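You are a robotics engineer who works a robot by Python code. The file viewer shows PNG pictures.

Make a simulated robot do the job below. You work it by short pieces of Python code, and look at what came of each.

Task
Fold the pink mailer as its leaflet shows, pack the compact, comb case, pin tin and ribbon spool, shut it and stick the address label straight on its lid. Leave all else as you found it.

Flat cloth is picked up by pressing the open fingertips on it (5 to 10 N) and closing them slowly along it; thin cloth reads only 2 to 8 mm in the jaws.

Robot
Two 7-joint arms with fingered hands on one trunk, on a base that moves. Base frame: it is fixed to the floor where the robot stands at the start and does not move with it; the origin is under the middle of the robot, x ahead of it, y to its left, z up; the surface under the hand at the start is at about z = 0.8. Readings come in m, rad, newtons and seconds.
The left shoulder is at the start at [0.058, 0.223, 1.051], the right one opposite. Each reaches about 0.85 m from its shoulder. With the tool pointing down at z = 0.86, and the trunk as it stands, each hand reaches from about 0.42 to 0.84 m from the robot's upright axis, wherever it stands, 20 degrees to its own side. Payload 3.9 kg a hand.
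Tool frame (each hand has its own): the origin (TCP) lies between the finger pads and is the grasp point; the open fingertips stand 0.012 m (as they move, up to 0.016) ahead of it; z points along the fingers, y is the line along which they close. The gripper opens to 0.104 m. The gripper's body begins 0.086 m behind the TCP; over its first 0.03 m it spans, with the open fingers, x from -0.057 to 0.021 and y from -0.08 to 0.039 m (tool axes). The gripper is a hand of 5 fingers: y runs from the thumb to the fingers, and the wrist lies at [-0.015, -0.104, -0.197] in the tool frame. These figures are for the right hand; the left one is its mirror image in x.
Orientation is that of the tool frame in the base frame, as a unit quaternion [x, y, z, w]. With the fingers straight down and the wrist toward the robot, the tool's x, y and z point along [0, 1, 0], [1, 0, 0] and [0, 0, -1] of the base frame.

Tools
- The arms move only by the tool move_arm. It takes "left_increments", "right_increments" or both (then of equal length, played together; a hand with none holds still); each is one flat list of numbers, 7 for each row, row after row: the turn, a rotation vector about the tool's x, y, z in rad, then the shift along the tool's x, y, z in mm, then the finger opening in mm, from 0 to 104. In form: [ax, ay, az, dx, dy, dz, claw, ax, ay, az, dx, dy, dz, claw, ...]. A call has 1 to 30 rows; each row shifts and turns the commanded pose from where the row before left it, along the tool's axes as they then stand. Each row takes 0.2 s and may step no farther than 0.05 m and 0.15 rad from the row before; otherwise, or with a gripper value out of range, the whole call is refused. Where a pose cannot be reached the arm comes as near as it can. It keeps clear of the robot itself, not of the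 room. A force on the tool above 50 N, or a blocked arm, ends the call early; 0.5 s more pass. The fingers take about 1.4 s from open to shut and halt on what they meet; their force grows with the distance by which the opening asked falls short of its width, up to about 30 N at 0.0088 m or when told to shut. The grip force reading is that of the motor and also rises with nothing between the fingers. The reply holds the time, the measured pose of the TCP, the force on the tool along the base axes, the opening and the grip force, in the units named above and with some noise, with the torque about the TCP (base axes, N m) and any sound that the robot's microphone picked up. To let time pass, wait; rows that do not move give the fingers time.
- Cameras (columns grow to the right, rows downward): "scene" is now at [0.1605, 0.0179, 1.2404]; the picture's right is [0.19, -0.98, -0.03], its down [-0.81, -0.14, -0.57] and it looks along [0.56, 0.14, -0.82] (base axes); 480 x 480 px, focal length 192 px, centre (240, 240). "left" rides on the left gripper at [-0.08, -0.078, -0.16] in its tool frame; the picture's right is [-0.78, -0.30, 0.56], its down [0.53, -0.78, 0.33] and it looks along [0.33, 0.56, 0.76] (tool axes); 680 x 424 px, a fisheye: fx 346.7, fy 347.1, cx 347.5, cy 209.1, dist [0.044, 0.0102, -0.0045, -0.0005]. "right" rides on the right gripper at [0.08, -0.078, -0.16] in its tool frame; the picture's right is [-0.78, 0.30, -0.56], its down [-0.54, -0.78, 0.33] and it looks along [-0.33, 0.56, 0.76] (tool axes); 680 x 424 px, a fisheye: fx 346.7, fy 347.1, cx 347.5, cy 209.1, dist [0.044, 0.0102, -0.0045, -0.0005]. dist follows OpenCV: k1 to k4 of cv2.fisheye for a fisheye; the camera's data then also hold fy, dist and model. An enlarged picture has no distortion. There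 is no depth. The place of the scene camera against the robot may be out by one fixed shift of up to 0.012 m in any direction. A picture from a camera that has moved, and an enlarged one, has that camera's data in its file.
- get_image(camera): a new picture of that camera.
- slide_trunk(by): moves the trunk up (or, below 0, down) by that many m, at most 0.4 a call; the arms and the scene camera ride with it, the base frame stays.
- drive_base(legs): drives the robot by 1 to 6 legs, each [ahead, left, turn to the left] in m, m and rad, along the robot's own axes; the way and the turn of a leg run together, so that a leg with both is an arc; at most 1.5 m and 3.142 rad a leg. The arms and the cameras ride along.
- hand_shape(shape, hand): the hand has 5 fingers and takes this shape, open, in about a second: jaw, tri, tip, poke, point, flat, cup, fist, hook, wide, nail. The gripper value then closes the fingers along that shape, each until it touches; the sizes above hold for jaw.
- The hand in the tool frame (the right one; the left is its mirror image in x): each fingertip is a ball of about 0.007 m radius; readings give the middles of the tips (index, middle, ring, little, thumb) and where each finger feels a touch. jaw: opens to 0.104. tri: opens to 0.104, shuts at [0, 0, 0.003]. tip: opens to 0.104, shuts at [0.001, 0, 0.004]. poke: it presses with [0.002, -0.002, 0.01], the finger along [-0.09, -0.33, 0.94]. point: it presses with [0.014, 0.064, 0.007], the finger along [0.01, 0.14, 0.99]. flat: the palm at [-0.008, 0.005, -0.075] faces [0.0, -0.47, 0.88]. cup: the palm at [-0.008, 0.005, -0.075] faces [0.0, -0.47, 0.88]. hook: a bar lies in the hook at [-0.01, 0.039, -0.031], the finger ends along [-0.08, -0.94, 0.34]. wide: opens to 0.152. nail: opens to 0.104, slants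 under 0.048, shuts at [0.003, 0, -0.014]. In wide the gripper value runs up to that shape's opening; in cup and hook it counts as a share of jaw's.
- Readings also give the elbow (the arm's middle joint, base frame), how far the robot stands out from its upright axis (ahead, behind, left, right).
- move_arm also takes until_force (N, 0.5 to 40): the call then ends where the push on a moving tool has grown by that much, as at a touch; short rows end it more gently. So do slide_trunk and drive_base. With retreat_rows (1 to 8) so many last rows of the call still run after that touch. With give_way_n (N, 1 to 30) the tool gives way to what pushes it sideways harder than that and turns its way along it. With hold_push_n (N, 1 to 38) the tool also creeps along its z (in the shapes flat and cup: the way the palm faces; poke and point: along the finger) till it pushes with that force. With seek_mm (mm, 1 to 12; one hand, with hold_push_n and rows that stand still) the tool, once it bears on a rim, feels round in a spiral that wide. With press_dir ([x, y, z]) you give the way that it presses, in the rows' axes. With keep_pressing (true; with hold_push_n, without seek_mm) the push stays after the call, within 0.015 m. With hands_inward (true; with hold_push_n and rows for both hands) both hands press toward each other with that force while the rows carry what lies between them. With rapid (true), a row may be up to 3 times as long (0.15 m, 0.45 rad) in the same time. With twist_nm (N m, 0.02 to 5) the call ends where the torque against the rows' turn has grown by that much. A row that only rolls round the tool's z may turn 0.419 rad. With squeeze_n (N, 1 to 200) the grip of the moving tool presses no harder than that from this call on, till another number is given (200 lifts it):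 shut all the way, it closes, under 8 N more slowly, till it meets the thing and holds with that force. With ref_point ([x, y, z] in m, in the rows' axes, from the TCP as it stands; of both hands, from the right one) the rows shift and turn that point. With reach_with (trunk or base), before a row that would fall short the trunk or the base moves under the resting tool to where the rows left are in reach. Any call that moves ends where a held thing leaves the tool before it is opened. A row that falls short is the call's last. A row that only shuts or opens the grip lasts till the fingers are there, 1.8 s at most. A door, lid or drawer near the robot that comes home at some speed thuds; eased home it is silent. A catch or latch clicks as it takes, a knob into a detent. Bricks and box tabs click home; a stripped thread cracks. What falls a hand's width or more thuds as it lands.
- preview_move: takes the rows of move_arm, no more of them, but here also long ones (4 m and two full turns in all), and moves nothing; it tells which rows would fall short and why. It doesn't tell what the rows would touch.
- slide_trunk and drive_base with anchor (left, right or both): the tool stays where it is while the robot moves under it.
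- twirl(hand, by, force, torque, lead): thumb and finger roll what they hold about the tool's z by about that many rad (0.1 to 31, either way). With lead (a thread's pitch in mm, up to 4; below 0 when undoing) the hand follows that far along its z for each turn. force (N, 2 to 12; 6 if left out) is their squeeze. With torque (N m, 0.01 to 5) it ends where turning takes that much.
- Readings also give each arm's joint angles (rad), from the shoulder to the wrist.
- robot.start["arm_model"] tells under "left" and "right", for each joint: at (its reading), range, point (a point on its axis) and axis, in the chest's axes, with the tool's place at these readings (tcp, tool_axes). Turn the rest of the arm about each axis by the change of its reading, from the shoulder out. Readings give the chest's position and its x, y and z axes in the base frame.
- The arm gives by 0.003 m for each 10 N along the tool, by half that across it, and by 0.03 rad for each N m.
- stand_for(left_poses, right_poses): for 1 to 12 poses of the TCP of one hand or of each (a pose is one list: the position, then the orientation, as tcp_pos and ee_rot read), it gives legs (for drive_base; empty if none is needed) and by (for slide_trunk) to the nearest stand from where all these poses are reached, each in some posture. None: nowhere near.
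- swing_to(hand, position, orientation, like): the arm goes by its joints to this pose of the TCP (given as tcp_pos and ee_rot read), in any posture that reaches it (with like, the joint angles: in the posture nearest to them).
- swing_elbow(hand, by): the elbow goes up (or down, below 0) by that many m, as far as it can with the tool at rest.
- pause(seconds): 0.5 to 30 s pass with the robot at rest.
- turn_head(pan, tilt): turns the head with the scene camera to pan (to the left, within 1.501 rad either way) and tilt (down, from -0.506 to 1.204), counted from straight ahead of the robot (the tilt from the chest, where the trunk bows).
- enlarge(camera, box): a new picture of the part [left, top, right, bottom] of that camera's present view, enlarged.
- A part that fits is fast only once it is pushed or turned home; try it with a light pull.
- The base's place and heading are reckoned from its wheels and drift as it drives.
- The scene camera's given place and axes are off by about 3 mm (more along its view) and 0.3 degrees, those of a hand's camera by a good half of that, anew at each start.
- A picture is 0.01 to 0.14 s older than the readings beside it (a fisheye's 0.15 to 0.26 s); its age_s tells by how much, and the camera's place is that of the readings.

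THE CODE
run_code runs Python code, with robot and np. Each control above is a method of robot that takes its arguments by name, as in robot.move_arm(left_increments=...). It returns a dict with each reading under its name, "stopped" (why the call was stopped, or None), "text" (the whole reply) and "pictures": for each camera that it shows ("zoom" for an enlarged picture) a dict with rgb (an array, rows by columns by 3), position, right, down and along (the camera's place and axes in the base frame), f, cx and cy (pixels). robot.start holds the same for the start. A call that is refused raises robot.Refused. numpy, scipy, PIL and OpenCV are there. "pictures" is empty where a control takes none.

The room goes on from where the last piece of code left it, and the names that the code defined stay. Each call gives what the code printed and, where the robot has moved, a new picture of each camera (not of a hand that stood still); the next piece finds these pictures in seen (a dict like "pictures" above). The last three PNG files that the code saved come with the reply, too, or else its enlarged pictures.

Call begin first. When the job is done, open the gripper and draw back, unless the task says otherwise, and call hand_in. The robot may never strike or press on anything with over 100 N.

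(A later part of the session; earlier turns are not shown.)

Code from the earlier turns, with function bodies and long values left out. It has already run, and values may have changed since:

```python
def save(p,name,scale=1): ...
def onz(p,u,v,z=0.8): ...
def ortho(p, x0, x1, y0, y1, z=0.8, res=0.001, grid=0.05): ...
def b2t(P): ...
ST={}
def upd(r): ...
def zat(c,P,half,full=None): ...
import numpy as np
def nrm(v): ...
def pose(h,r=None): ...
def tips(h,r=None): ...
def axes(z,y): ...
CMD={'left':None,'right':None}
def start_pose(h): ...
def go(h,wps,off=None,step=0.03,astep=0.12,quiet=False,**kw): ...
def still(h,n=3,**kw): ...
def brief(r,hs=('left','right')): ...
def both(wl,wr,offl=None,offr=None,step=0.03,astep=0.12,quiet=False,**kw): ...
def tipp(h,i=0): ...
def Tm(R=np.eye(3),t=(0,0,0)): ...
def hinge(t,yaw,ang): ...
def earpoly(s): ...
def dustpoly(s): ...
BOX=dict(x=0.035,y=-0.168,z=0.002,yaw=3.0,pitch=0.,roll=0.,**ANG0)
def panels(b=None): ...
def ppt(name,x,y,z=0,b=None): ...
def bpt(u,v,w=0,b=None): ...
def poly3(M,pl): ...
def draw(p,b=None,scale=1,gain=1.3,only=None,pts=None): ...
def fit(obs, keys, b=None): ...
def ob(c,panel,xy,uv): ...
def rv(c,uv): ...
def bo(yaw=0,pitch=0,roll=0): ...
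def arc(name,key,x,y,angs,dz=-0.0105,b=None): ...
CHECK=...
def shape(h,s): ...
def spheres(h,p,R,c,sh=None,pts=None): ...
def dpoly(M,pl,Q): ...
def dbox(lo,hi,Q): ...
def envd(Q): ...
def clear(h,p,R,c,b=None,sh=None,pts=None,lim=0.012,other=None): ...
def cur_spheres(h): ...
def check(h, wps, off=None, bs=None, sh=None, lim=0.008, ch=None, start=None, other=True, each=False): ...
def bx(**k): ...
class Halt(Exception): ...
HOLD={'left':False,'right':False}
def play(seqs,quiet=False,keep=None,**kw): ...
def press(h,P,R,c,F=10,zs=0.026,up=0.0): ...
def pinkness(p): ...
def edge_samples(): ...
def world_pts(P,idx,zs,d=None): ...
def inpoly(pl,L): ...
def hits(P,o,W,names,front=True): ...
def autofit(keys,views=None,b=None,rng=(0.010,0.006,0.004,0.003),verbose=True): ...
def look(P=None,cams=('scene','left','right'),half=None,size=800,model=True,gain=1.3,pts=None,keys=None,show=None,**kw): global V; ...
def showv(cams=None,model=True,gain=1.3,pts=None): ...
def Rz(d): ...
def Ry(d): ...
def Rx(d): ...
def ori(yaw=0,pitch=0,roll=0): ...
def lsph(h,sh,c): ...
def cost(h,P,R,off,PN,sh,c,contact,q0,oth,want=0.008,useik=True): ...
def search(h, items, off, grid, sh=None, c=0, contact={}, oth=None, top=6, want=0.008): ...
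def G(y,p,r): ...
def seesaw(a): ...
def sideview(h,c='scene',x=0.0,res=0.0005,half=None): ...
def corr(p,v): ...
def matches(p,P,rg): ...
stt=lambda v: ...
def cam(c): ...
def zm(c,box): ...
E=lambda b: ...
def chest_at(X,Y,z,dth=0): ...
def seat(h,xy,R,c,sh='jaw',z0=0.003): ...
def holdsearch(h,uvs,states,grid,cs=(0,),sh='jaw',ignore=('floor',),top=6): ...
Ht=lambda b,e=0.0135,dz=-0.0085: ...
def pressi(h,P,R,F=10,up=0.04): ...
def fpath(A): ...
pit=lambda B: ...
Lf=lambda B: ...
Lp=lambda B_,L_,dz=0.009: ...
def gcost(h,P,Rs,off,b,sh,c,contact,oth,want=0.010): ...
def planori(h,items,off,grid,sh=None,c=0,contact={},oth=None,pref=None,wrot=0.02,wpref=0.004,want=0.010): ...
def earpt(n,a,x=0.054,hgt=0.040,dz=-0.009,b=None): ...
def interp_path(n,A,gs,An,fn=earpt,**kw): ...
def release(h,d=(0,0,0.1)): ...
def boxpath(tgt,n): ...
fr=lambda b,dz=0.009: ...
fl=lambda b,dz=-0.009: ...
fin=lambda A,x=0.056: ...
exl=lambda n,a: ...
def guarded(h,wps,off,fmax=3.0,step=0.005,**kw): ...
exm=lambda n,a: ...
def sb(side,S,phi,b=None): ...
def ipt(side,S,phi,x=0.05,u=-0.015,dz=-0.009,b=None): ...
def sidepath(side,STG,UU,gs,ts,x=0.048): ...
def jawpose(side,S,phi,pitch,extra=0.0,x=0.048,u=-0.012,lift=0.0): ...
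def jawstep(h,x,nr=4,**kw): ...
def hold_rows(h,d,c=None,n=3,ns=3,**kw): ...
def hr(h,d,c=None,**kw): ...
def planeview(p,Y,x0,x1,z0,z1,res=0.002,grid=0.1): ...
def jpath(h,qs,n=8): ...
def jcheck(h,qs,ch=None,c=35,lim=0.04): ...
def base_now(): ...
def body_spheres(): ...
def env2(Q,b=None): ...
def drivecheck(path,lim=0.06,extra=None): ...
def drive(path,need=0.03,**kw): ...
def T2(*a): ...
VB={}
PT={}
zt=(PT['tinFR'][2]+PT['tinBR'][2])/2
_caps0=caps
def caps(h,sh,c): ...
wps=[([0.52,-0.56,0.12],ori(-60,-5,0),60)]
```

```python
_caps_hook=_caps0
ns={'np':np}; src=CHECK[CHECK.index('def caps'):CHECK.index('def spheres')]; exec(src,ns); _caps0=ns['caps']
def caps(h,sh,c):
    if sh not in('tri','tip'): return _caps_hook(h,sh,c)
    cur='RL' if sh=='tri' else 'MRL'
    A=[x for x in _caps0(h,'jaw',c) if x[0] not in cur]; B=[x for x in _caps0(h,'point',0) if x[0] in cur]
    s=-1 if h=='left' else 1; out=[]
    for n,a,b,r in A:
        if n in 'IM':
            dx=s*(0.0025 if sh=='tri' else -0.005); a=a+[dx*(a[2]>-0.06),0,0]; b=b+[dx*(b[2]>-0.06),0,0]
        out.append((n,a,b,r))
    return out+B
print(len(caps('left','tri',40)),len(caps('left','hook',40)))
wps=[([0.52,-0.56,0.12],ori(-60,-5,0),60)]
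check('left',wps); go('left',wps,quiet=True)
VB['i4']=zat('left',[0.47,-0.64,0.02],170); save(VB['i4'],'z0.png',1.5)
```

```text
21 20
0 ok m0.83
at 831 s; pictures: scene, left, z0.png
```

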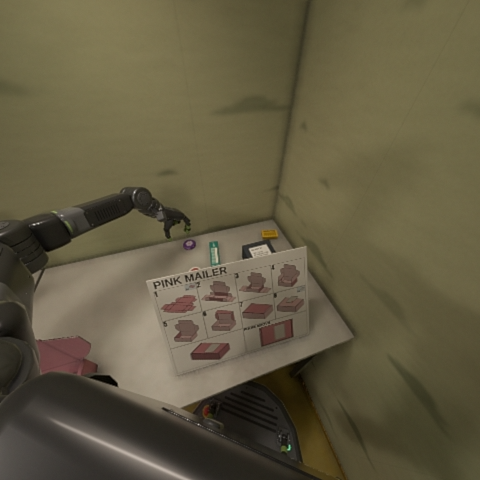

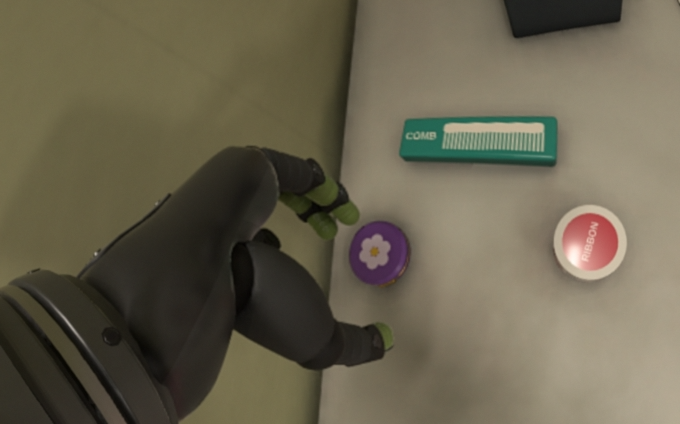

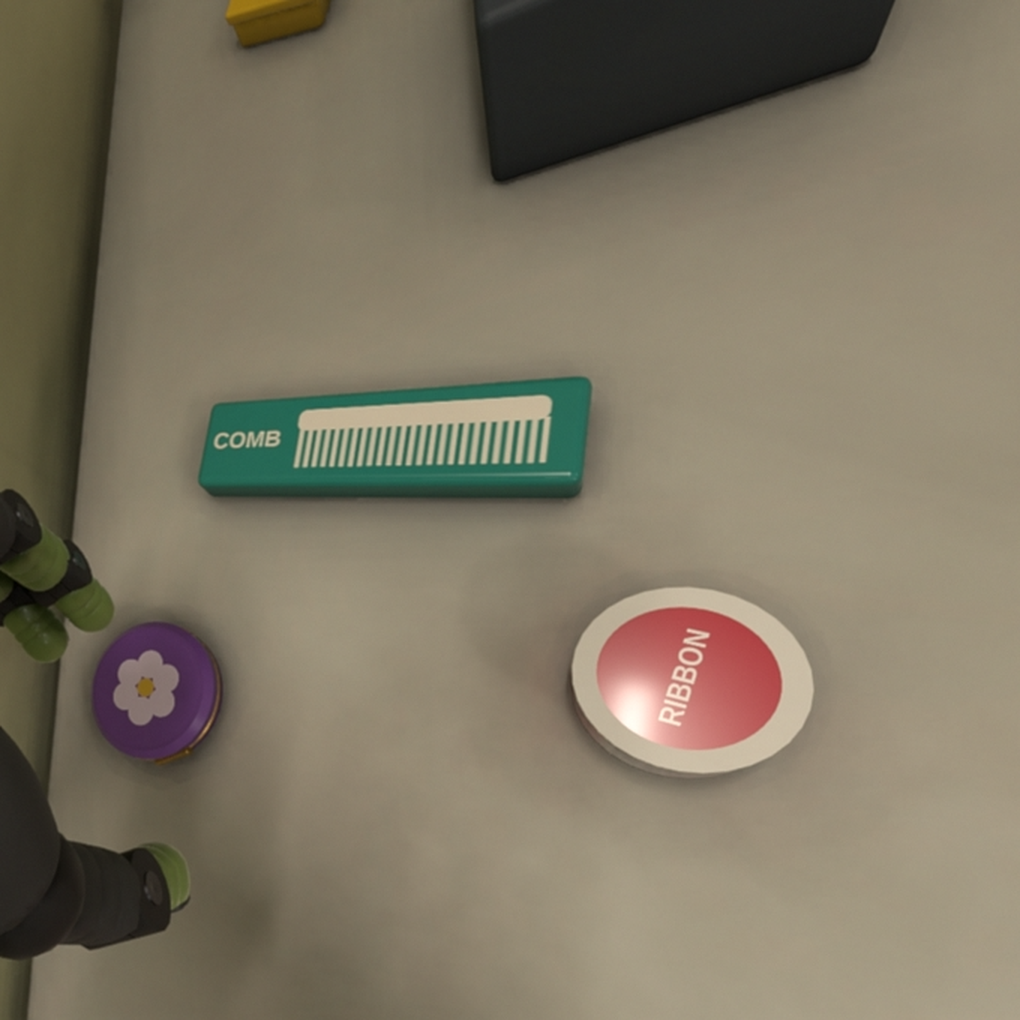

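```python
for n,a,b in [('compact',(109,552),(145,688)),('combpt1',(336,369),(295,467)),('combpt2',(569,471),(544,462)),('ribR',(530,823),(680,727)),('ribN',(600,725),(688,628))]:
    P,e=T2((VB['i3'],a,1.5),(VB['i4'],b,1.5)); PT[n]=P; print(n,P,e)
o1=ortho(VB['i4'],0.34,0.63,-0.75,-0.54,z=0.017,res=0.0003,grid=0.02); o2=ortho(VB['i4'],0.34,0.63,-0.75,-0.54,z=0.029,res=0.0003,grid=0.02)
save(np.hstack([np.array(o1),np.array(o2)]),'z0.png')
```

```text
compact [ 0.5686 -0.5881  0.0085] [0.0004, 0.0004]
combpt1 [ 0.5035 -0.6788  0.0139] [0.0004, 0.0004]
combpt2 [ 0.4178 -0.6673  0.0128] [0.0002, 0.0002]
ribR [ 0.3907 -0.5764  0.0249] [0.0005, 0.0005]
ribN [ 0.3854 -0.6057  0.0191] [0.0001, 0.0001]
at 831 s; pictures: z0.png
```

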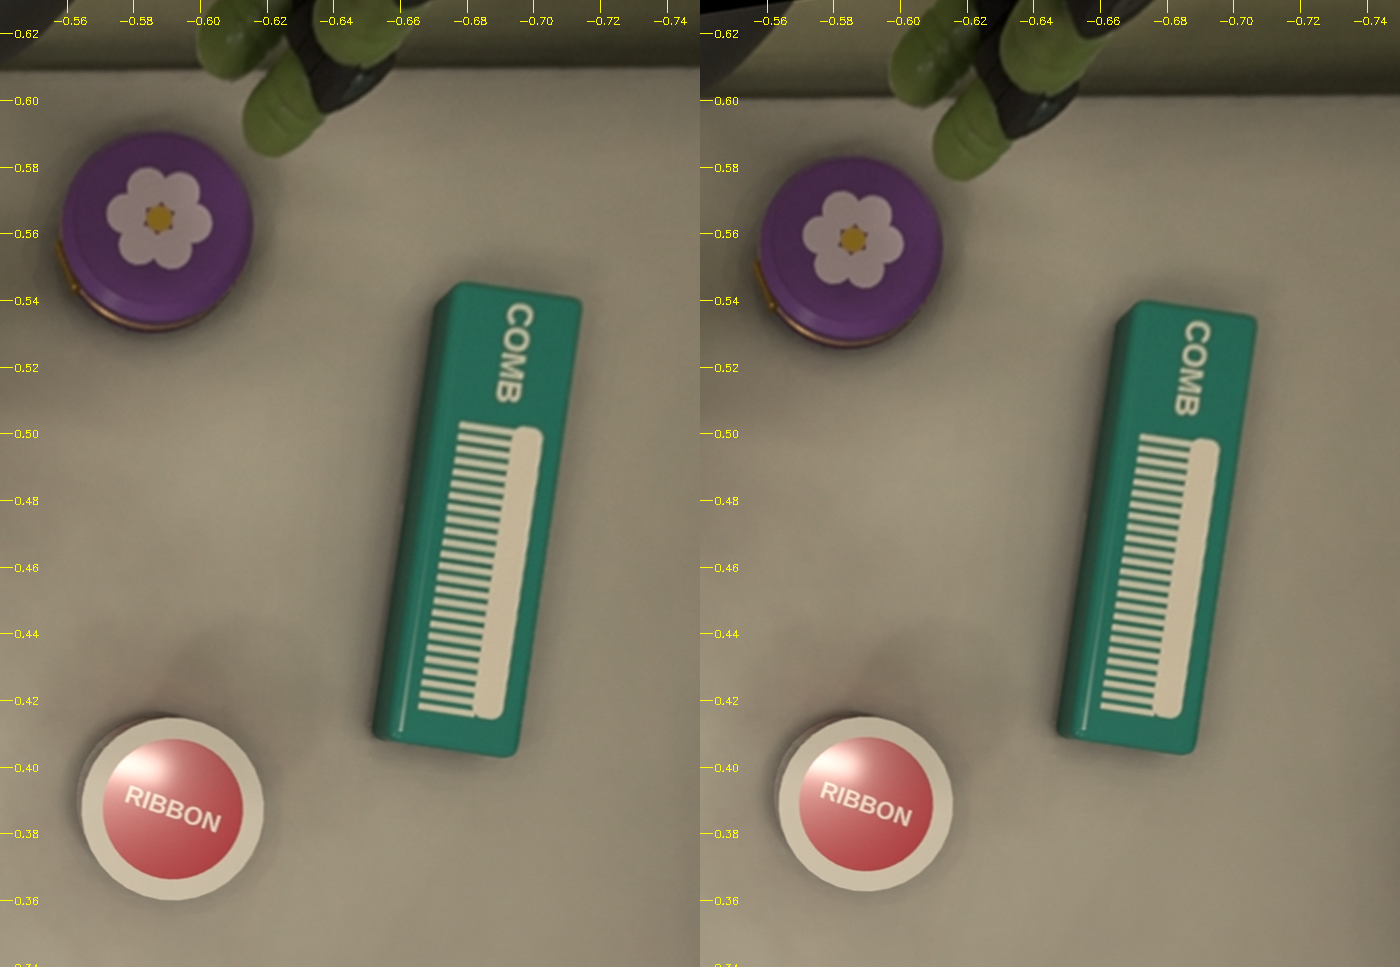

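```python
ITEMS={}
def item_d(it,Q):
    L=(Q-[it['p'][0],it['p'][1],0])@Rz(it.get('yaw',0))
    dz=np.maximum(L[:,2]-it['h']-0.003,0)
    if 'r' in it: dh=np.maximum(np.hypot(L[:,0],L[:,1])-it['r'],0)
    else: dh=np.hypot(np.maximum(abs(L[:,0])-it['a'],0),np.maximum(abs(L[:,1])-it['b'],0))
    return np.hypot(dh,dz)
def placeclear(h,P,R,c,sh='tri',items=None):
    N,Q,Rr=spheres(h,np.array(P),R,c,sh); out=[]
    for k,(M,pl) in panels(BOX).items():
        if k in('F','B','L','IL','IR','TL','TR','DL','DR','T'):
            d=dpoly(M,pl,Q)-0.0015-Rr; i=d.argmin(); out.append((round(float(d[i]),4),k+':'+N[i]))
    for k,it in (ITEMS if items is None else items).items():
        d=item_d(it,Q)-Rr; i=d.argmin(); out.append((round(float(d[i]),4),k+':'+N[i]))
    return min(out)
def placesearch(h,tgt,us,vs,gs,c,z=0.017,need=0.004,top=6,**kw):
    res=[]
    for g in gs:
        R=bo(*g)
        for u in us:
            for v in vs:
                P=bpt(u,v); P[2]=z; w=placeclear(h,P,R,c,**kw)
                res.append((np.hypot(u-tgt[0],v-tgt[1])+5*max(0,need-w[0]),round(u,3),round(v,3),g,w))
    res.sort(key=lambda r:r[0])
    for r_ in res[:top]: print(r_)
print(list(panels(BOX)))
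Rc=ori(-95,0,12); Pc=np.array([0.5645,-0.5875,0.015])
check('left',[(Pc+[0,0,0.06],Rc,76),(Pc,Rc,76)],lim=0.02)
placesearch('left',(-0.03,0.064),np.arange(-0.03,0.011,0.01),np.arange(0.03,0.066,0.008),[(y,0,12) for y in range(-90,31,15)],66)
```

```text
['floor', 'F', 'B', 'EFL', 'EFR', 'EBL', 'EBR', 'L', 'T', 'DL', 'DR', 'SL', 'TL', 'IL', 'SR', 'TR', 'IR']
0 ok m0.67 wall:L=23 wall:P=29
1 ok m0.32 table:I=2 table:T=4 table:M=6 wall:L=23 wall:P=29
(np.float64(0.014142135623730952), np.float64(-0.02), np.float64(0.054), (-60, 0, 12), (0.0057, 'F:T'))
(np.float64(0.017642135623730952), np.float64(-0.02), np.float64(0.054), (30, 0, 12), (0.0033, 'IL:L'))
(np.float64(0.018000000000000002), np.float64(-0.03), np.float64(0.046), (-75, 0, 12), (0.0047, 'F:T'))
(np.float64(0.020099751242241785), np.float64(-0.01), np.float64(0.062), (-45, 0, 12), (0.0062, 'IL:T'))
(np.float64(0.020099751242241785), np.float64(-0.01), np.float64(0.062), (-30, 0, 12), (0.0051, 'F:T'))
(np.float64(0.020099751242241785), np.float64(-0.01), np.float64(0.062), (-15, 0, 12), (0.0044, 'F:T'))
at 831 s; pictures: none, as the robot has not moved
```

```python
go('left',[(Pc+[0,0,0.06],Rc,76),(None,None,76,2)],quiet=True)
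go('left',[(Pc+[0,0,0.018],Rc,76)],step=0.012,quiet=True)
print(tips('left').round(4))
z=zat('left',Pc,70); save(z,'z0.png')
o1=ortho(z,0.51,0.63,-0.65,-0.53,z=0.017,res=0.0002,grid=0.02); save(np.array(o1),'z1.png')
print(np.round(ST['left_joint angles'],2), b2t(np.array(ST['left_elbow'])))
```

```text
[[ 0.553  -0.6319  0.0266]
 [ 0.5707 -0.6332  0.0304]
 [ 0.5779 -0.5821  0.0912]
 [ 0.5878 -0.5821  0.1005]
 [ 0.5689 -0.5426  0.0289]]
[ 0.99  0.71 -1.06  0.54  1.95 -0.98 -1.68] [ 0.2721 -0.3963  0.3298]
at 834 s; pictures: scene, left, z0.png, z1.png
```

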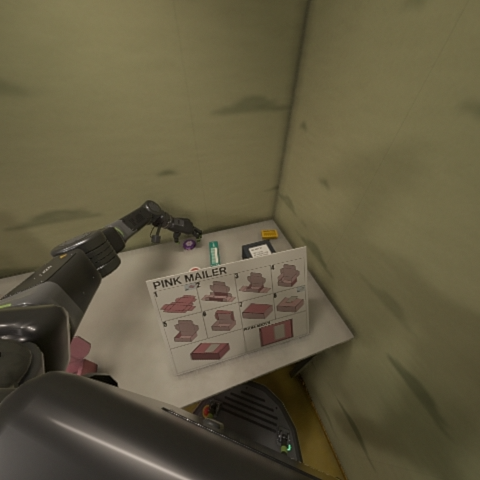

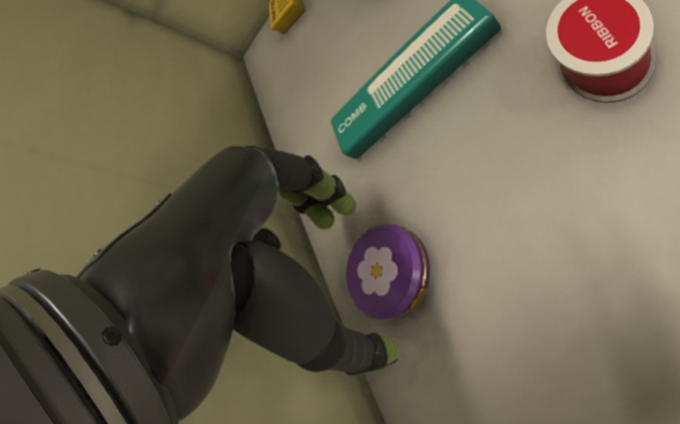

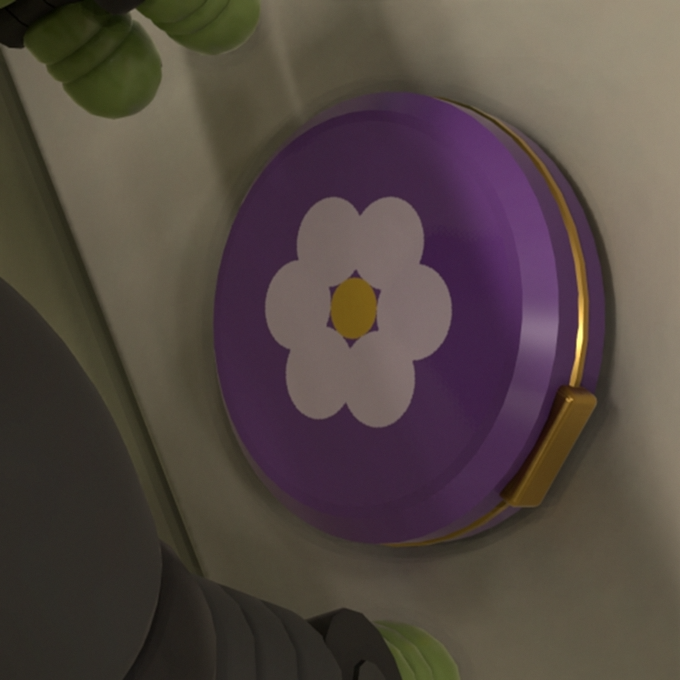

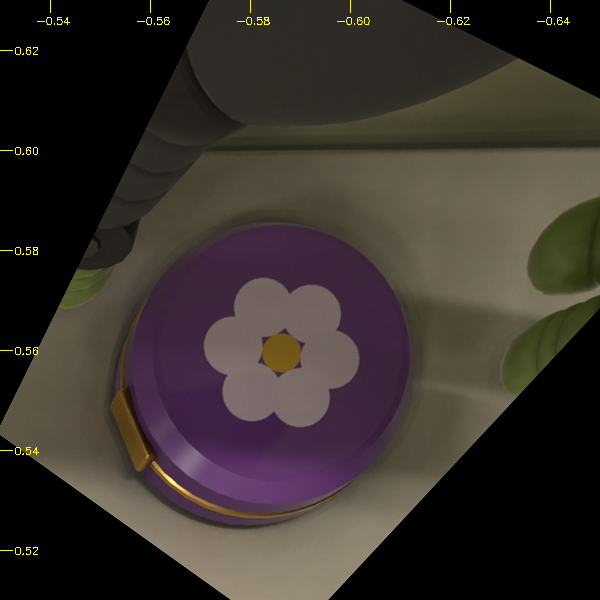

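```python
print(T2((z,(353,308),1),(VB['i4'],(145,688),1.5),(VB['i3'],(109,552),1.5)))
print(T2((z,(353,308),1),(VB['i4'],(145,688),1.5)))
Pc=np.array([0.5645,-0.5880,0.015])
go('left',[(Pc+[0,0,0.006],Rc,76)],step=0.006,quiet=True)
r=go('left',[(Pc+[0,0,-0.008],Rc,76)],step=0.002,until_force=2)
print(tips('left').round(4))
```

```text
(array([ 0.5642, -0.5882,  0.0132]), [0.002, 0.002, 0.0001])
(array([ 0.5641, -0.5881,  0.0135]), [0.002, 0.002])
t=836.6 | L p=[ 0.5646 -0.5875  0.0137] F=[ 0.   0.  -0.1] gap=77.7 gf=0.0 STOPPED: stopped in row 6 (left hand): the force on the tool changed by as much as was asked; the commanded pose now li
[[ 0.5529 -0.6312  0.0083]
 [ 0.5706 -0.6325  0.0119]
 [ 0.5784 -0.5813  0.0726]
 [ 0.5884 -0.5813  0.0818]
 [ 0.5689 -0.5418  0.0103]]
at 837 s; pictures: scene, left
```

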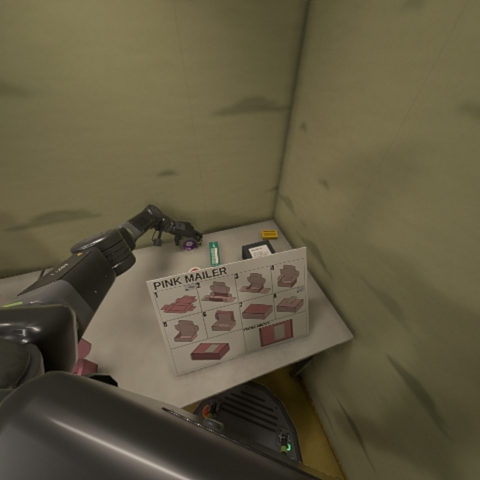

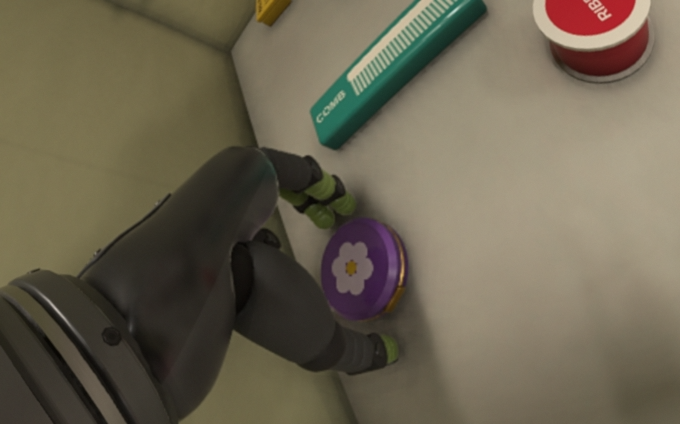

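```python
Rc=ori(-95,0,6)
go('left',[([0.5645,-0.588,0.0132],Rc,76,3)],quiet=True)
r=go('left',[(None,None,0,1),(None,None,0,3)],squeeze_n=7.5,keep=True)
print(tips('left').round(4))
HOLD['left']=True
p,R=start_pose('left')
r=go('left',[(p+[0,0,0.03],R,0),(None,None,0,3)],step=0.008)
```

```text
off target left [-0.0031 -0.0001  0.0013] 0.067
t=839.7 | L p=[ 0.5614 -0.5883  0.0142] F=[0.1 0.  0.1] gap=50.4 gf=7.5 touch:I[ 0.553 -0.612  0.009],M[ 0.567 -0.613  0.011],T[ 0.565 -0.556  0.012]
[[ 0.5509 -0.6177  0.0083]
 [ 0.5686 -0.6176  0.0121]
 [ 0.576  -0.5836  0.0801]
 [ 0.5856 -0.583   0.0875]
 [ 0.5651 -0.5508  0.0108]]
t=841.3 | L p=[ 0.5612 -0.5878  0.0442] F=[-0.3 -0.  -0.4] gap=50.4 gf=7.6 touch:I[ 0.553 -0.612  0.039],M[ 0.567 -0.612  0.042],T[ 0.564 -0.556  0.042]
at 841 s; pictures: scene, left
```

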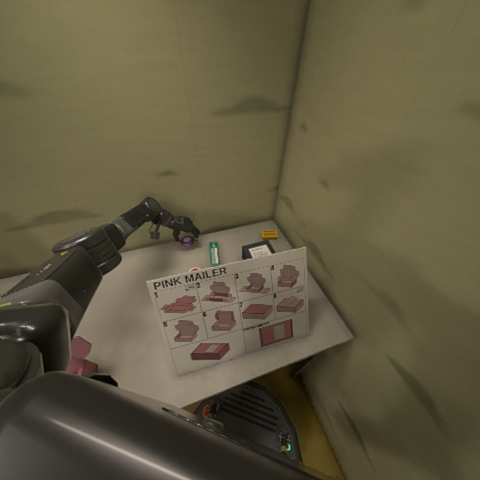

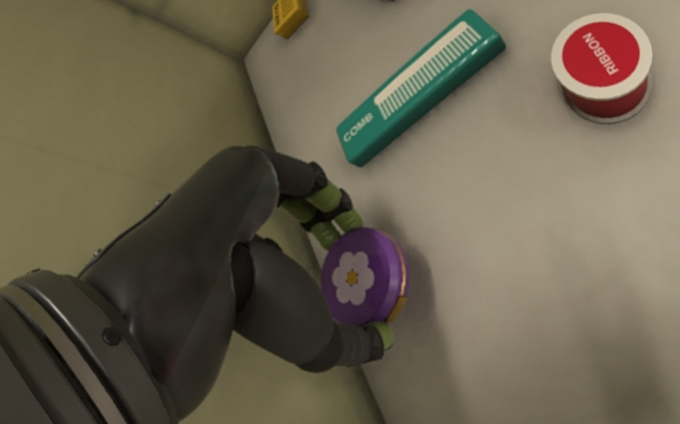

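```python
RG=pose('left')[1].copy(); ZG=0.0142
def yawof(R): return np.degrees(np.arctan2(R[1,1],R[0,1]))
print(yawof(RG))
wps=[([0.52,-0.6,0.14],RG,0),([0.36,-0.70,0.33],Rz(15)@RG,0)]
check('left',wps); go('left',wps)
print(np.round(ST['left_joint angles'],2), b2t(np.array(ST['left_elbow'])))
drivecheck([(-0.22,-0.55,-35),(-0.22,-0.55,0),(-0.38,-0.40,0)])
```

```text
-94.97406895130469
0 ok m0.63 
1 ok m0.58 
t=844.5 | L p=[ 0.3608 -0.7026  0.3292] F=[ 0.   0.  -1.3] gap=50.4 gf=7.5 touch:I[ 0.358 -0.728  0.324],M[ 0.372 -0.724  0.327],T[ 0.355 -0.672  0.326]
[ 1.4   1.03 -1.16  1.94  1.37 -1.21  0.05] [ 0.2821 -0.3146  0.4494]
0 (np.float64(-0.22), np.float64(-0.55), np.float64(-35.0)) clear
1 (np.float64(-0.22), np.float64(-0.55), np.float64(0.0)) clear
2 (np.float64(-0.38), np.float64(-0.4), np.float64(0.0)) box:l.I=40 box:l.M=41 box:l.T=41
at 844 s; pictures: scene, left
```

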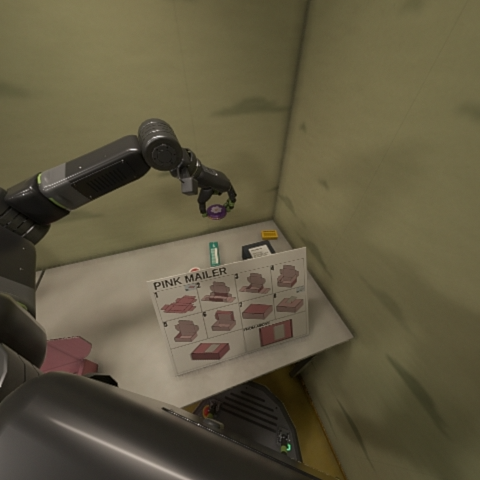

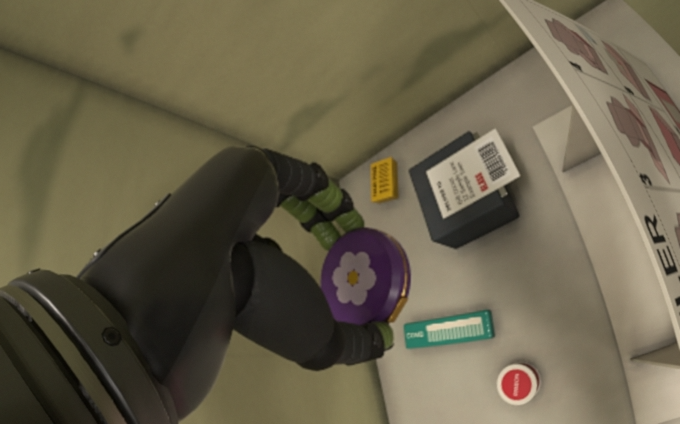

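```python
drive([(-0.22,-0.55,-35),(-0.22,-0.55,0),(-0.40,-0.38,0)])
upd(robot.turn_head(pan=0.35,tilt=0.8))
print(pose('left')[0],yawof(pose('left')[1]))
look(keys=['x','y','yaw'],cams=('scene','left'))
```

```text
0 (np.float64(-0.22), np.float64(-0.55), np.float64(-35.0)) clear
1 (np.float64(-0.22), np.float64(-0.55), np.float64(0.0)) clear
2 (np.float64(-0.4), np.float64(-0.38), np.float64(0.0)) box:l.I=40 box:l.T=40 box:l.M=41
base [ -0.213  -0.551 -34.438]  
base [-0.224 -0.551  0.111]  
base [-0.398 -0.387  0.054]  
[ 0.0781 -0.1629  0.3288] -45.18604006611576
x=0.0929 y=-0.1556 yaw=-0.8 | n [227, 199] med 0.78
at 852 s; pictures: scene, right, left, a.png
```

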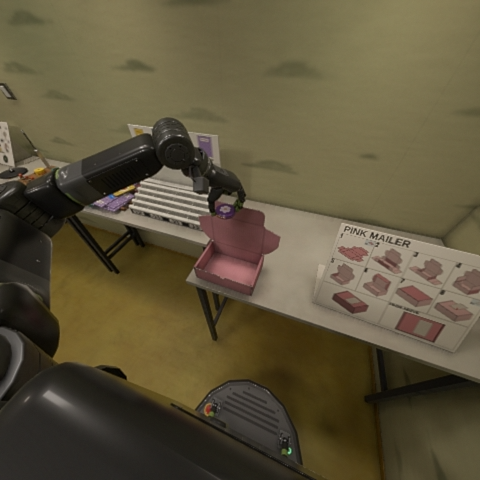

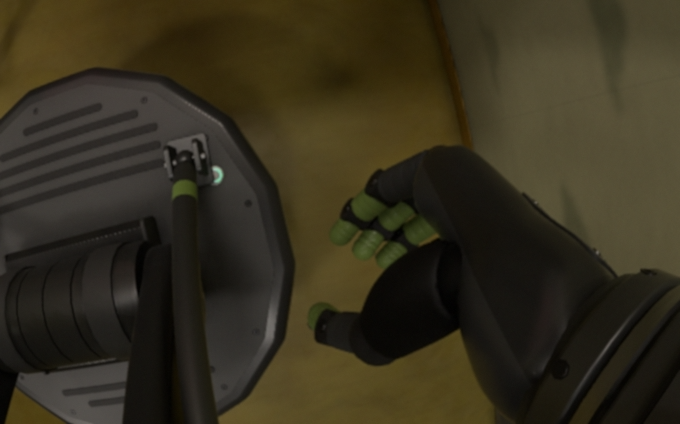

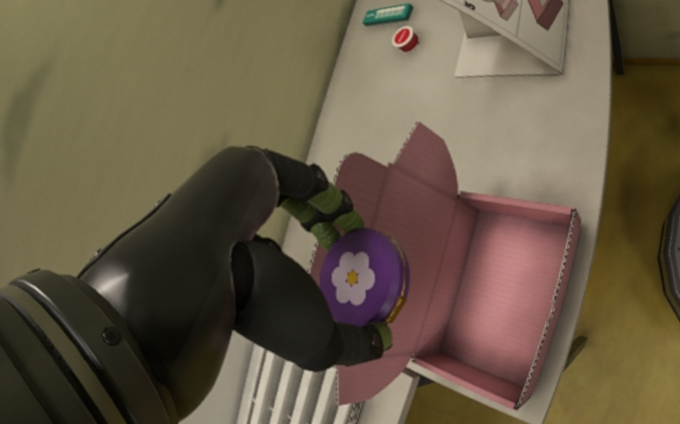

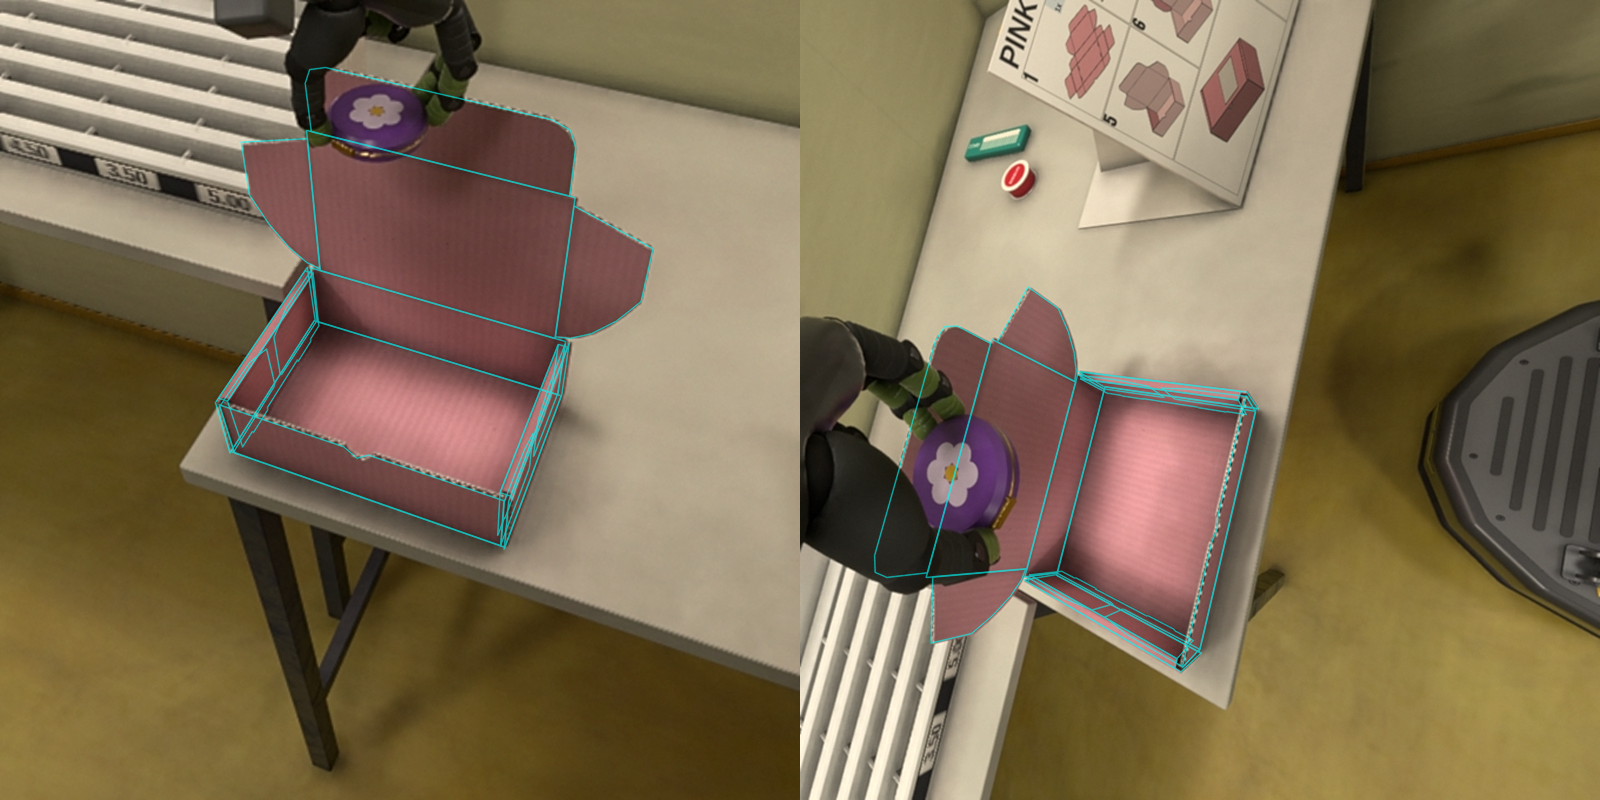

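```python
def put(h,uv,yaw,RG,ZG,copen,zabove=0.11):
    R=Rz(yaw+BOX['yaw']-yawof(RG))@RG; P=bpt(*uv); P[2]=ZG+0.003
    print('clearance',placeclear(h,P,R,copen))
    go(h,[([P[0],P[1],zabove],R,0),(P+[0,0,0.012],R,0),(None,None,0,1)],step=0.02,quiet=True)
    r=go(h,[(P+[0,0,-0.008],R,0)],step=0.002,until_force=2)
    HOLD[h]=False
    p,R1=pose(h)
    r=go(h,[(None,None,copen,1),(None,None,copen,3)])
    go(h,[([p[0],p[1],0.06],R1,copen)],step=0.01,quiet=True)
    return p
P=bpt(-0.015,0.054); R=Rz(-55-yawof(RG))@RG
check('left',[([P[0],P[1],0.11],R,55),([P[0],P[1],0.018],R,62)])
p=put('left',(-0.015,0.054),-55,RG,ZG,63)
z=zat('left',bpt(-0.01,0.03,0.01),120); save(z,'z0.png')
```

```text
0 ok m0.58 
1 ok m0.85 floor:I=2 floor:T=4 floor:M=5 table:I=5 table:T=7
clearance (0.009, 'IL:T')
t=857.9 | L p=[ 0.078  -0.1012  0.0176] F=[-0.3 -0.   1.4] gap=48.6 gf=7.7 touch:I[ 0.086 -0.126  0.01 ],M[ 0.098 -0.116  0.014],T[ 0.061 -0.074  0.015] STOPPED: stopped in row 9 (left hand): the force on the tool changed by as much as was asked; the commanded pose now li
t=859.9 | L p=[ 0.0789 -0.1002  0.0175] F=[-0.1  0.   0.4] gap=64.4 gf=0.1
at 861 s; pictures: scene, left, z0.png
```

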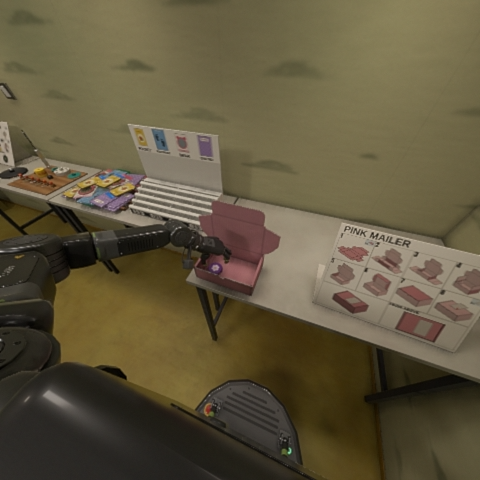

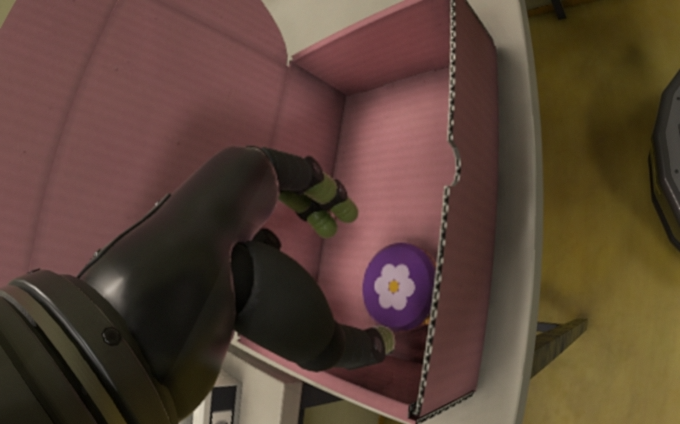

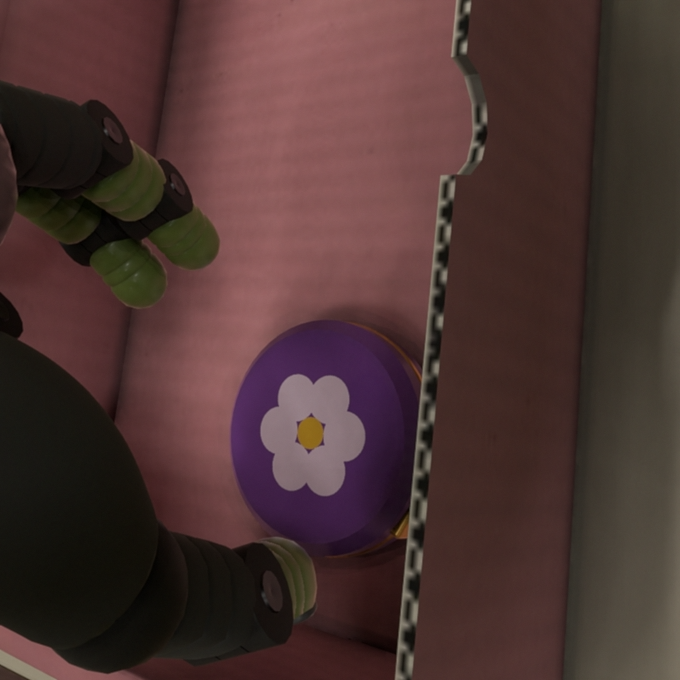

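```python
def uvw(P): return Rz(-BOX['yaw'])@(np.array(P)-[BOX['x'],BOX['y'],0])
c=onz(z,311,432,0.018); print(c,uvw(c))
ITEMS['compact']=dict(p=c[:2],r=0.0285,h=0.015)
c0=uvw(c)[:2]; c1=np.array([-0.031,0.064]); d=nrm(c1-c0); yw=np.degrees(np.arctan2(-d[1],-d[0])); print(d,yw)
# pushing point: back of the thumb tip, closed hand
for g in [(yw,0,0),(yw,-10,0),(yw-30,0,0),(-70,0,0),(-90,0,0)]:
    R=bo(*g); off=np.array([0,-0.007,0.003])
    for cc,ex in ((c0,0.042),(c1,0.036)):
        P=bpt(*(cc-d*ex)); P[2]=0.0125; print(np.round(g),placeclear('left',P-R@off,R,0,items={}),placeclear('left',P-R@off,R,0,items={'c':dict(p=bpt(*cc)[:2],r=0.0285,h=0.015)}))
```

```text
[ 0.0775 -0.097   0.018 ] [-0.0162  0.0584  0.018 ]
[-0.9357  0.3527] -20.65378948486755
[-21.   0.   0.] (-0.0065, 'L:L') (-0.0065, 'L:L')
[-21.   0.   0.] (0.0126, 'IL:L') (-0.0027, 'c:T')
[-21. -10.   0.] (-0.0183, 'L:P') (-0.0183, 'L:P')
[-21. -10.   0.] (-0.0002, 'L:L') (-0.0016, 'c:T')
[-51.   0.   0.] (-0.0124, 'L:P') (-0.0124, 'L:P')
[-51.   0.   0.] (0.0058, 'L:L') (-0.0025, 'c:T')
[-70   0   0] (-0.0109, 'L:L') (-0.0109, 'L:L')
[-70   0   0] (0.0089, 'L:L') (-0.0021, 'c:T')
[-90   0   0] (-0.0034, 'B:L') (-0.0034, 'B:L')
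[-90   0   0] (0.0171, 'B:L') (-0.0015, 'c:T')
at 861 s; pictures: none, as the robot has not moved
```

```python
CUV={'compact':uvw(c)[:2]}
def to_carry(c=None,R=None):
    p,R0=start_pose('left'); X,Y,d=base_now(); P=np.array([X,Y,0])+Rz(d)@[0.48,0.22,0.335]
    R=R if R is not None else ori(d-45,8,8)
    wps=[([p[0],p[1],0.16],R0,c),([ (p[0]+P[0])/2,(p[1]+P[1])/2,0.27],R,c),(P,R,c)]
    go('left',wps,quiet=True)
    e=b2t(np.array(ST['left_elbow']))
    if e[2]<0.42: upd(robot.swing_elbow(hand='left',by=float(0.44-e[2]))); CMD['left']=None
    print(np.round(ST['left_joint angles'],2), b2t(np.array(ST['left_elbow'])))
to_carry()
drive([(-0.22,-0.55,0),(-0.22,-0.55,-35),(-0.15,-0.61,-35)])
upd(robot.turn_head(pan=0.3,tilt=0.8))
Pk=np.array([0.4743,-0.6856,0.0135]); Rk=ori(-98,0,0)
wps=[([0.45,-0.67,0.2],ori(-90,0,0),60),(Pk+[0,0,0.05],Rk,60)]
check('left',wps+[(Pk,Rk,60)],lim=0.02)
go('left',wps)
z=zat('left',Pk,130); o1=ortho(z,0.38,0.57,-0.75,-0.62,z=0.015,res=0.00025,grid=0.02); save(np.array(o1),'z1.png')
```

```text
[ 1.3   1.1  -1.07  1.97  1.4  -1.06  0.  ] [-0.2288  0.1234  0.4344]
0 (np.float64(-0.22), np.float64(-0.55), np.float64(0.0)) box:l.T=48 box:l.M=50 box:l.I=50
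1 (np.float64(-0.22), np.float64(-0.55), np.float64(-35.0)) clear
2 (np.float64(-0.15), np.float64(-0.61), np.float64(-35.0)) clear
base [-0.22  -0.549 -0.691]  
base [ -0.22   -0.551 -34.151]  
base [ -0.147  -0.608 -34.724]  
0 ok m0.60 
1 ok m0.88 
2 ok m0.73 table:T=2 table:I=2 table:M=2 leaflet:upper=21
t=874.2 | L p=[ 0.4745 -0.6849  0.0633] F=[0.2 0.  0.1] gap=61.1 gf=0.1
at 874 s; pictures: scene, right, left, z1.png
```

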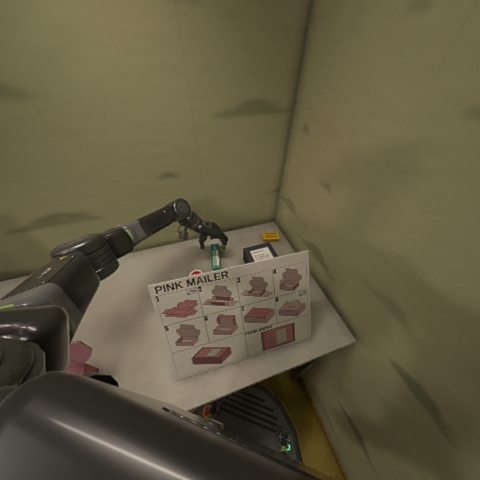

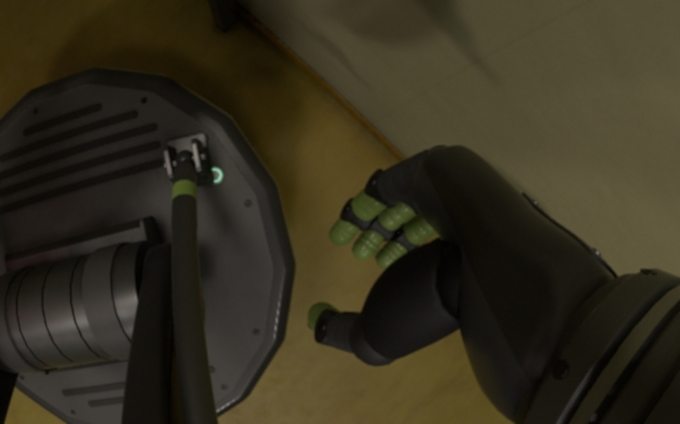

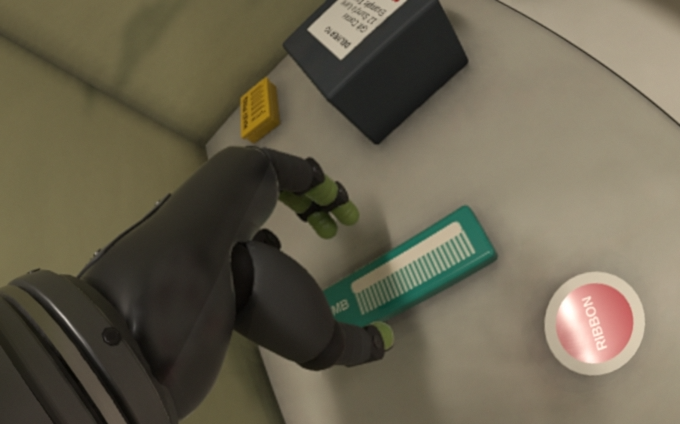

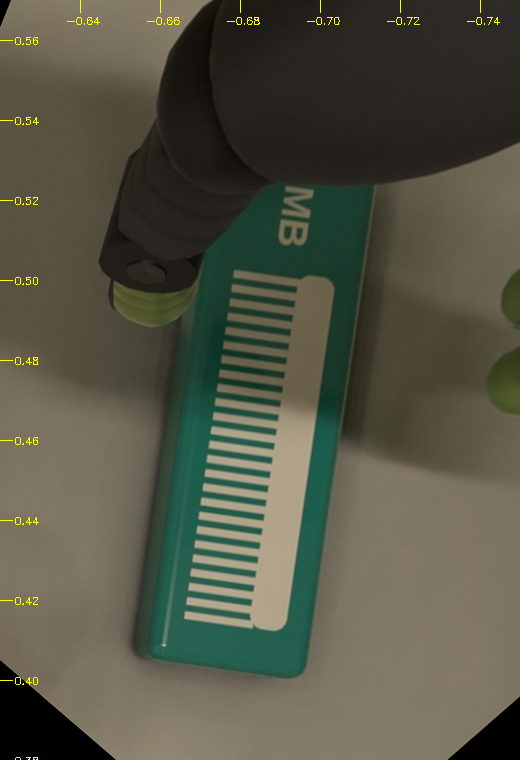

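```python
def armclear(h='left',lim=0.08):
    N,Q,Rr=cur_spheres(h); out={}
    for k,d in env2(Q).items():
        d=d-Rr
        if d.min()<lim: out[k+':'+N[d.argmin()]]=round(1000*d.min())
    print('elbow',b2t(np.array(ST[h+'_elbow'])).round(3),np.round(ST[h+'_joint angles'],2),out)
armclear()
upd(robot.swing_elbow(hand='left',by=0.04)); CMD['left']=None
armclear()
def pick(h,P,R,copen,sq=7.5,lift=0.03,back=0.001):
    P=np.array(P,float)
    go(h,[(P+[0,0,0.008],R,copen)],step=0.012,quiet=True)
    r=go(h,[(P+[0,0,-0.008],R,copen)],step=0.002,until_force=2,quiet=True)
    p,R1=pose(h); print('touch z',p[2])
    go(h,[([P[0],P[1],p[2]+back],R,copen,2)],quiet=True)
    r=go(h,[(None,None,0,1),(None,None,0,3)],squeeze_n=sq,keep=True)
    HOLD[h]=True; pg,RG=pose(h); p,R=start_pose(h)
    r=go(h,[(p+[0,0,lift],R,0),(None,None,0,3)],step=0.008)
    return RG,pg[2]
Pk=np.array([0.4728,-0.686,0.0135])
RG,ZG=pick('left',Pk,Rk,58)
armclear()
```

```text
elbow [ 0.283 -0.39   0.33 ] [ 0.96  0.72 -1.09  0.96  1.77 -1.02 -1.15] {'table:M': 52, 'leaflet:upper': 72}
elbow [ 0.299 -0.392  0.368] [ 1.16  0.76 -1.51  0.97  2.1  -0.88 -1.22] {'table:I': 52, 'wall:fore': 79}
touch z 0.013399999999999967
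t=881.4 | L p=[ 0.4727 -0.6858  0.0135] F=[-0.  -0.1  0. ] gap=34.5 gf=7.3 touch:I[ 0.461 -0.704  0.009],M[ 0.48  -0.706  0.009],T[ 0.475 -0.666  0.011]
t=882.9 | L p=[ 0.473  -0.6874  0.0457] F=[ 0.6  0.1 -0.3] gap=34.5 gf=7.8 touch:I[ 0.462 -0.705  0.042],M[ 0.478 -0.706  0.041],T[ 0.476 -0.666  0.043]
elbow [ 0.294 -0.396  0.356] [ 1.1   0.73 -1.46  0.92  2.07 -0.88 -1.24] {'table:I': 34}
at 883 s; pictures: scene, left
```

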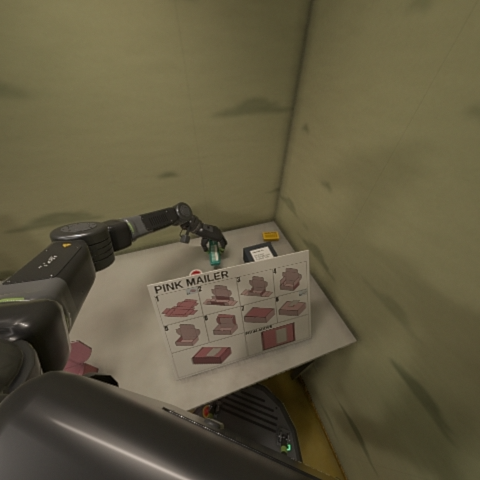

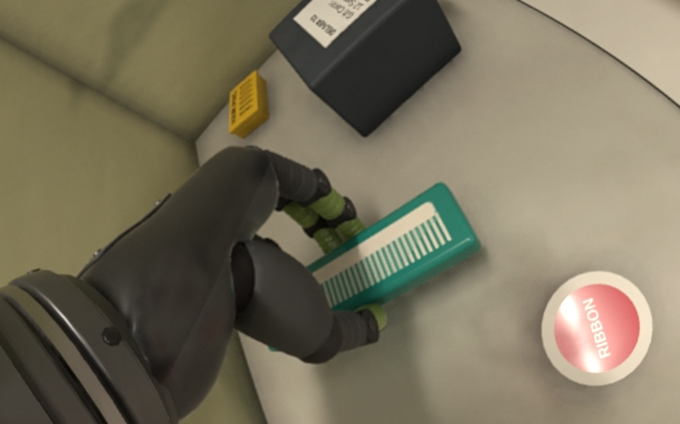

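```python
go('left',[([0.46,-0.69,0.16],RG,0),([0.37,-0.70,0.335],Rz(18)@RG,0)],quiet=True)
armclear()
drive([(-0.22,-0.55,-35),(-0.22,-0.55,0),(-0.40,-0.38,0)])
upd(robot.turn_head(pan=0.35,tilt=0.8))
print(pose('left')[0],yawof(pose('left')[1]))
look(keys=['x','y','yaw'],cams=('scene','left'))
ITEMS['compact']['p']=bpt(*CUV['compact'])[:2]
for u,v,y,pt in [(0.02,-0.02,-5,0),(0.024,-0.02,-5,8),(0.03,-0.015,-3,12),(0.035,-0.01,0,20)]:
    P=bpt(u,v); P[2]=0.018; print(u,v,y,pt,placeclear('left',P,bo(y,pt,0),46))
```

```text
elbow [ 0.288 -0.305  0.491] [ 1.68  1.07 -1.52  1.84  1.67 -1.04 -0.02] {}
0 (np.float64(-0.22), np.float64(-0.55), np.float64(-35.0)) clear
1 (np.float64(-0.22), np.float64(-0.55), np.float64(0.0)) clear
2 (np.float64(-0.4), np.float64(-0.38), np.float64(0.0)) box:l.M=42 box:l.T=44 box:l.I=46
base [ -0.225  -0.55  -35.011]  
base [-0.218 -0.548  0.169]  
base [-0.404 -0.38   0.226]  
[ 0.0736 -0.1543  0.3319] -44.89877362305081
x=0.0899 y=-0.1547 yaw=-0.5 | n [232, 186] med 1.02
0.02 -0.02 -5 0 (-0.0056, 'B:M')
0.024 -0.02 -5 8 (-0.0039, 'B:M')
0.03 -0.015 -3 12 (-0.0066, 'B:M')
0.035 -0.01 0 20 (-0.0054, 'B:M')
at 893 s; pictures: scene, right, left, a.png
```

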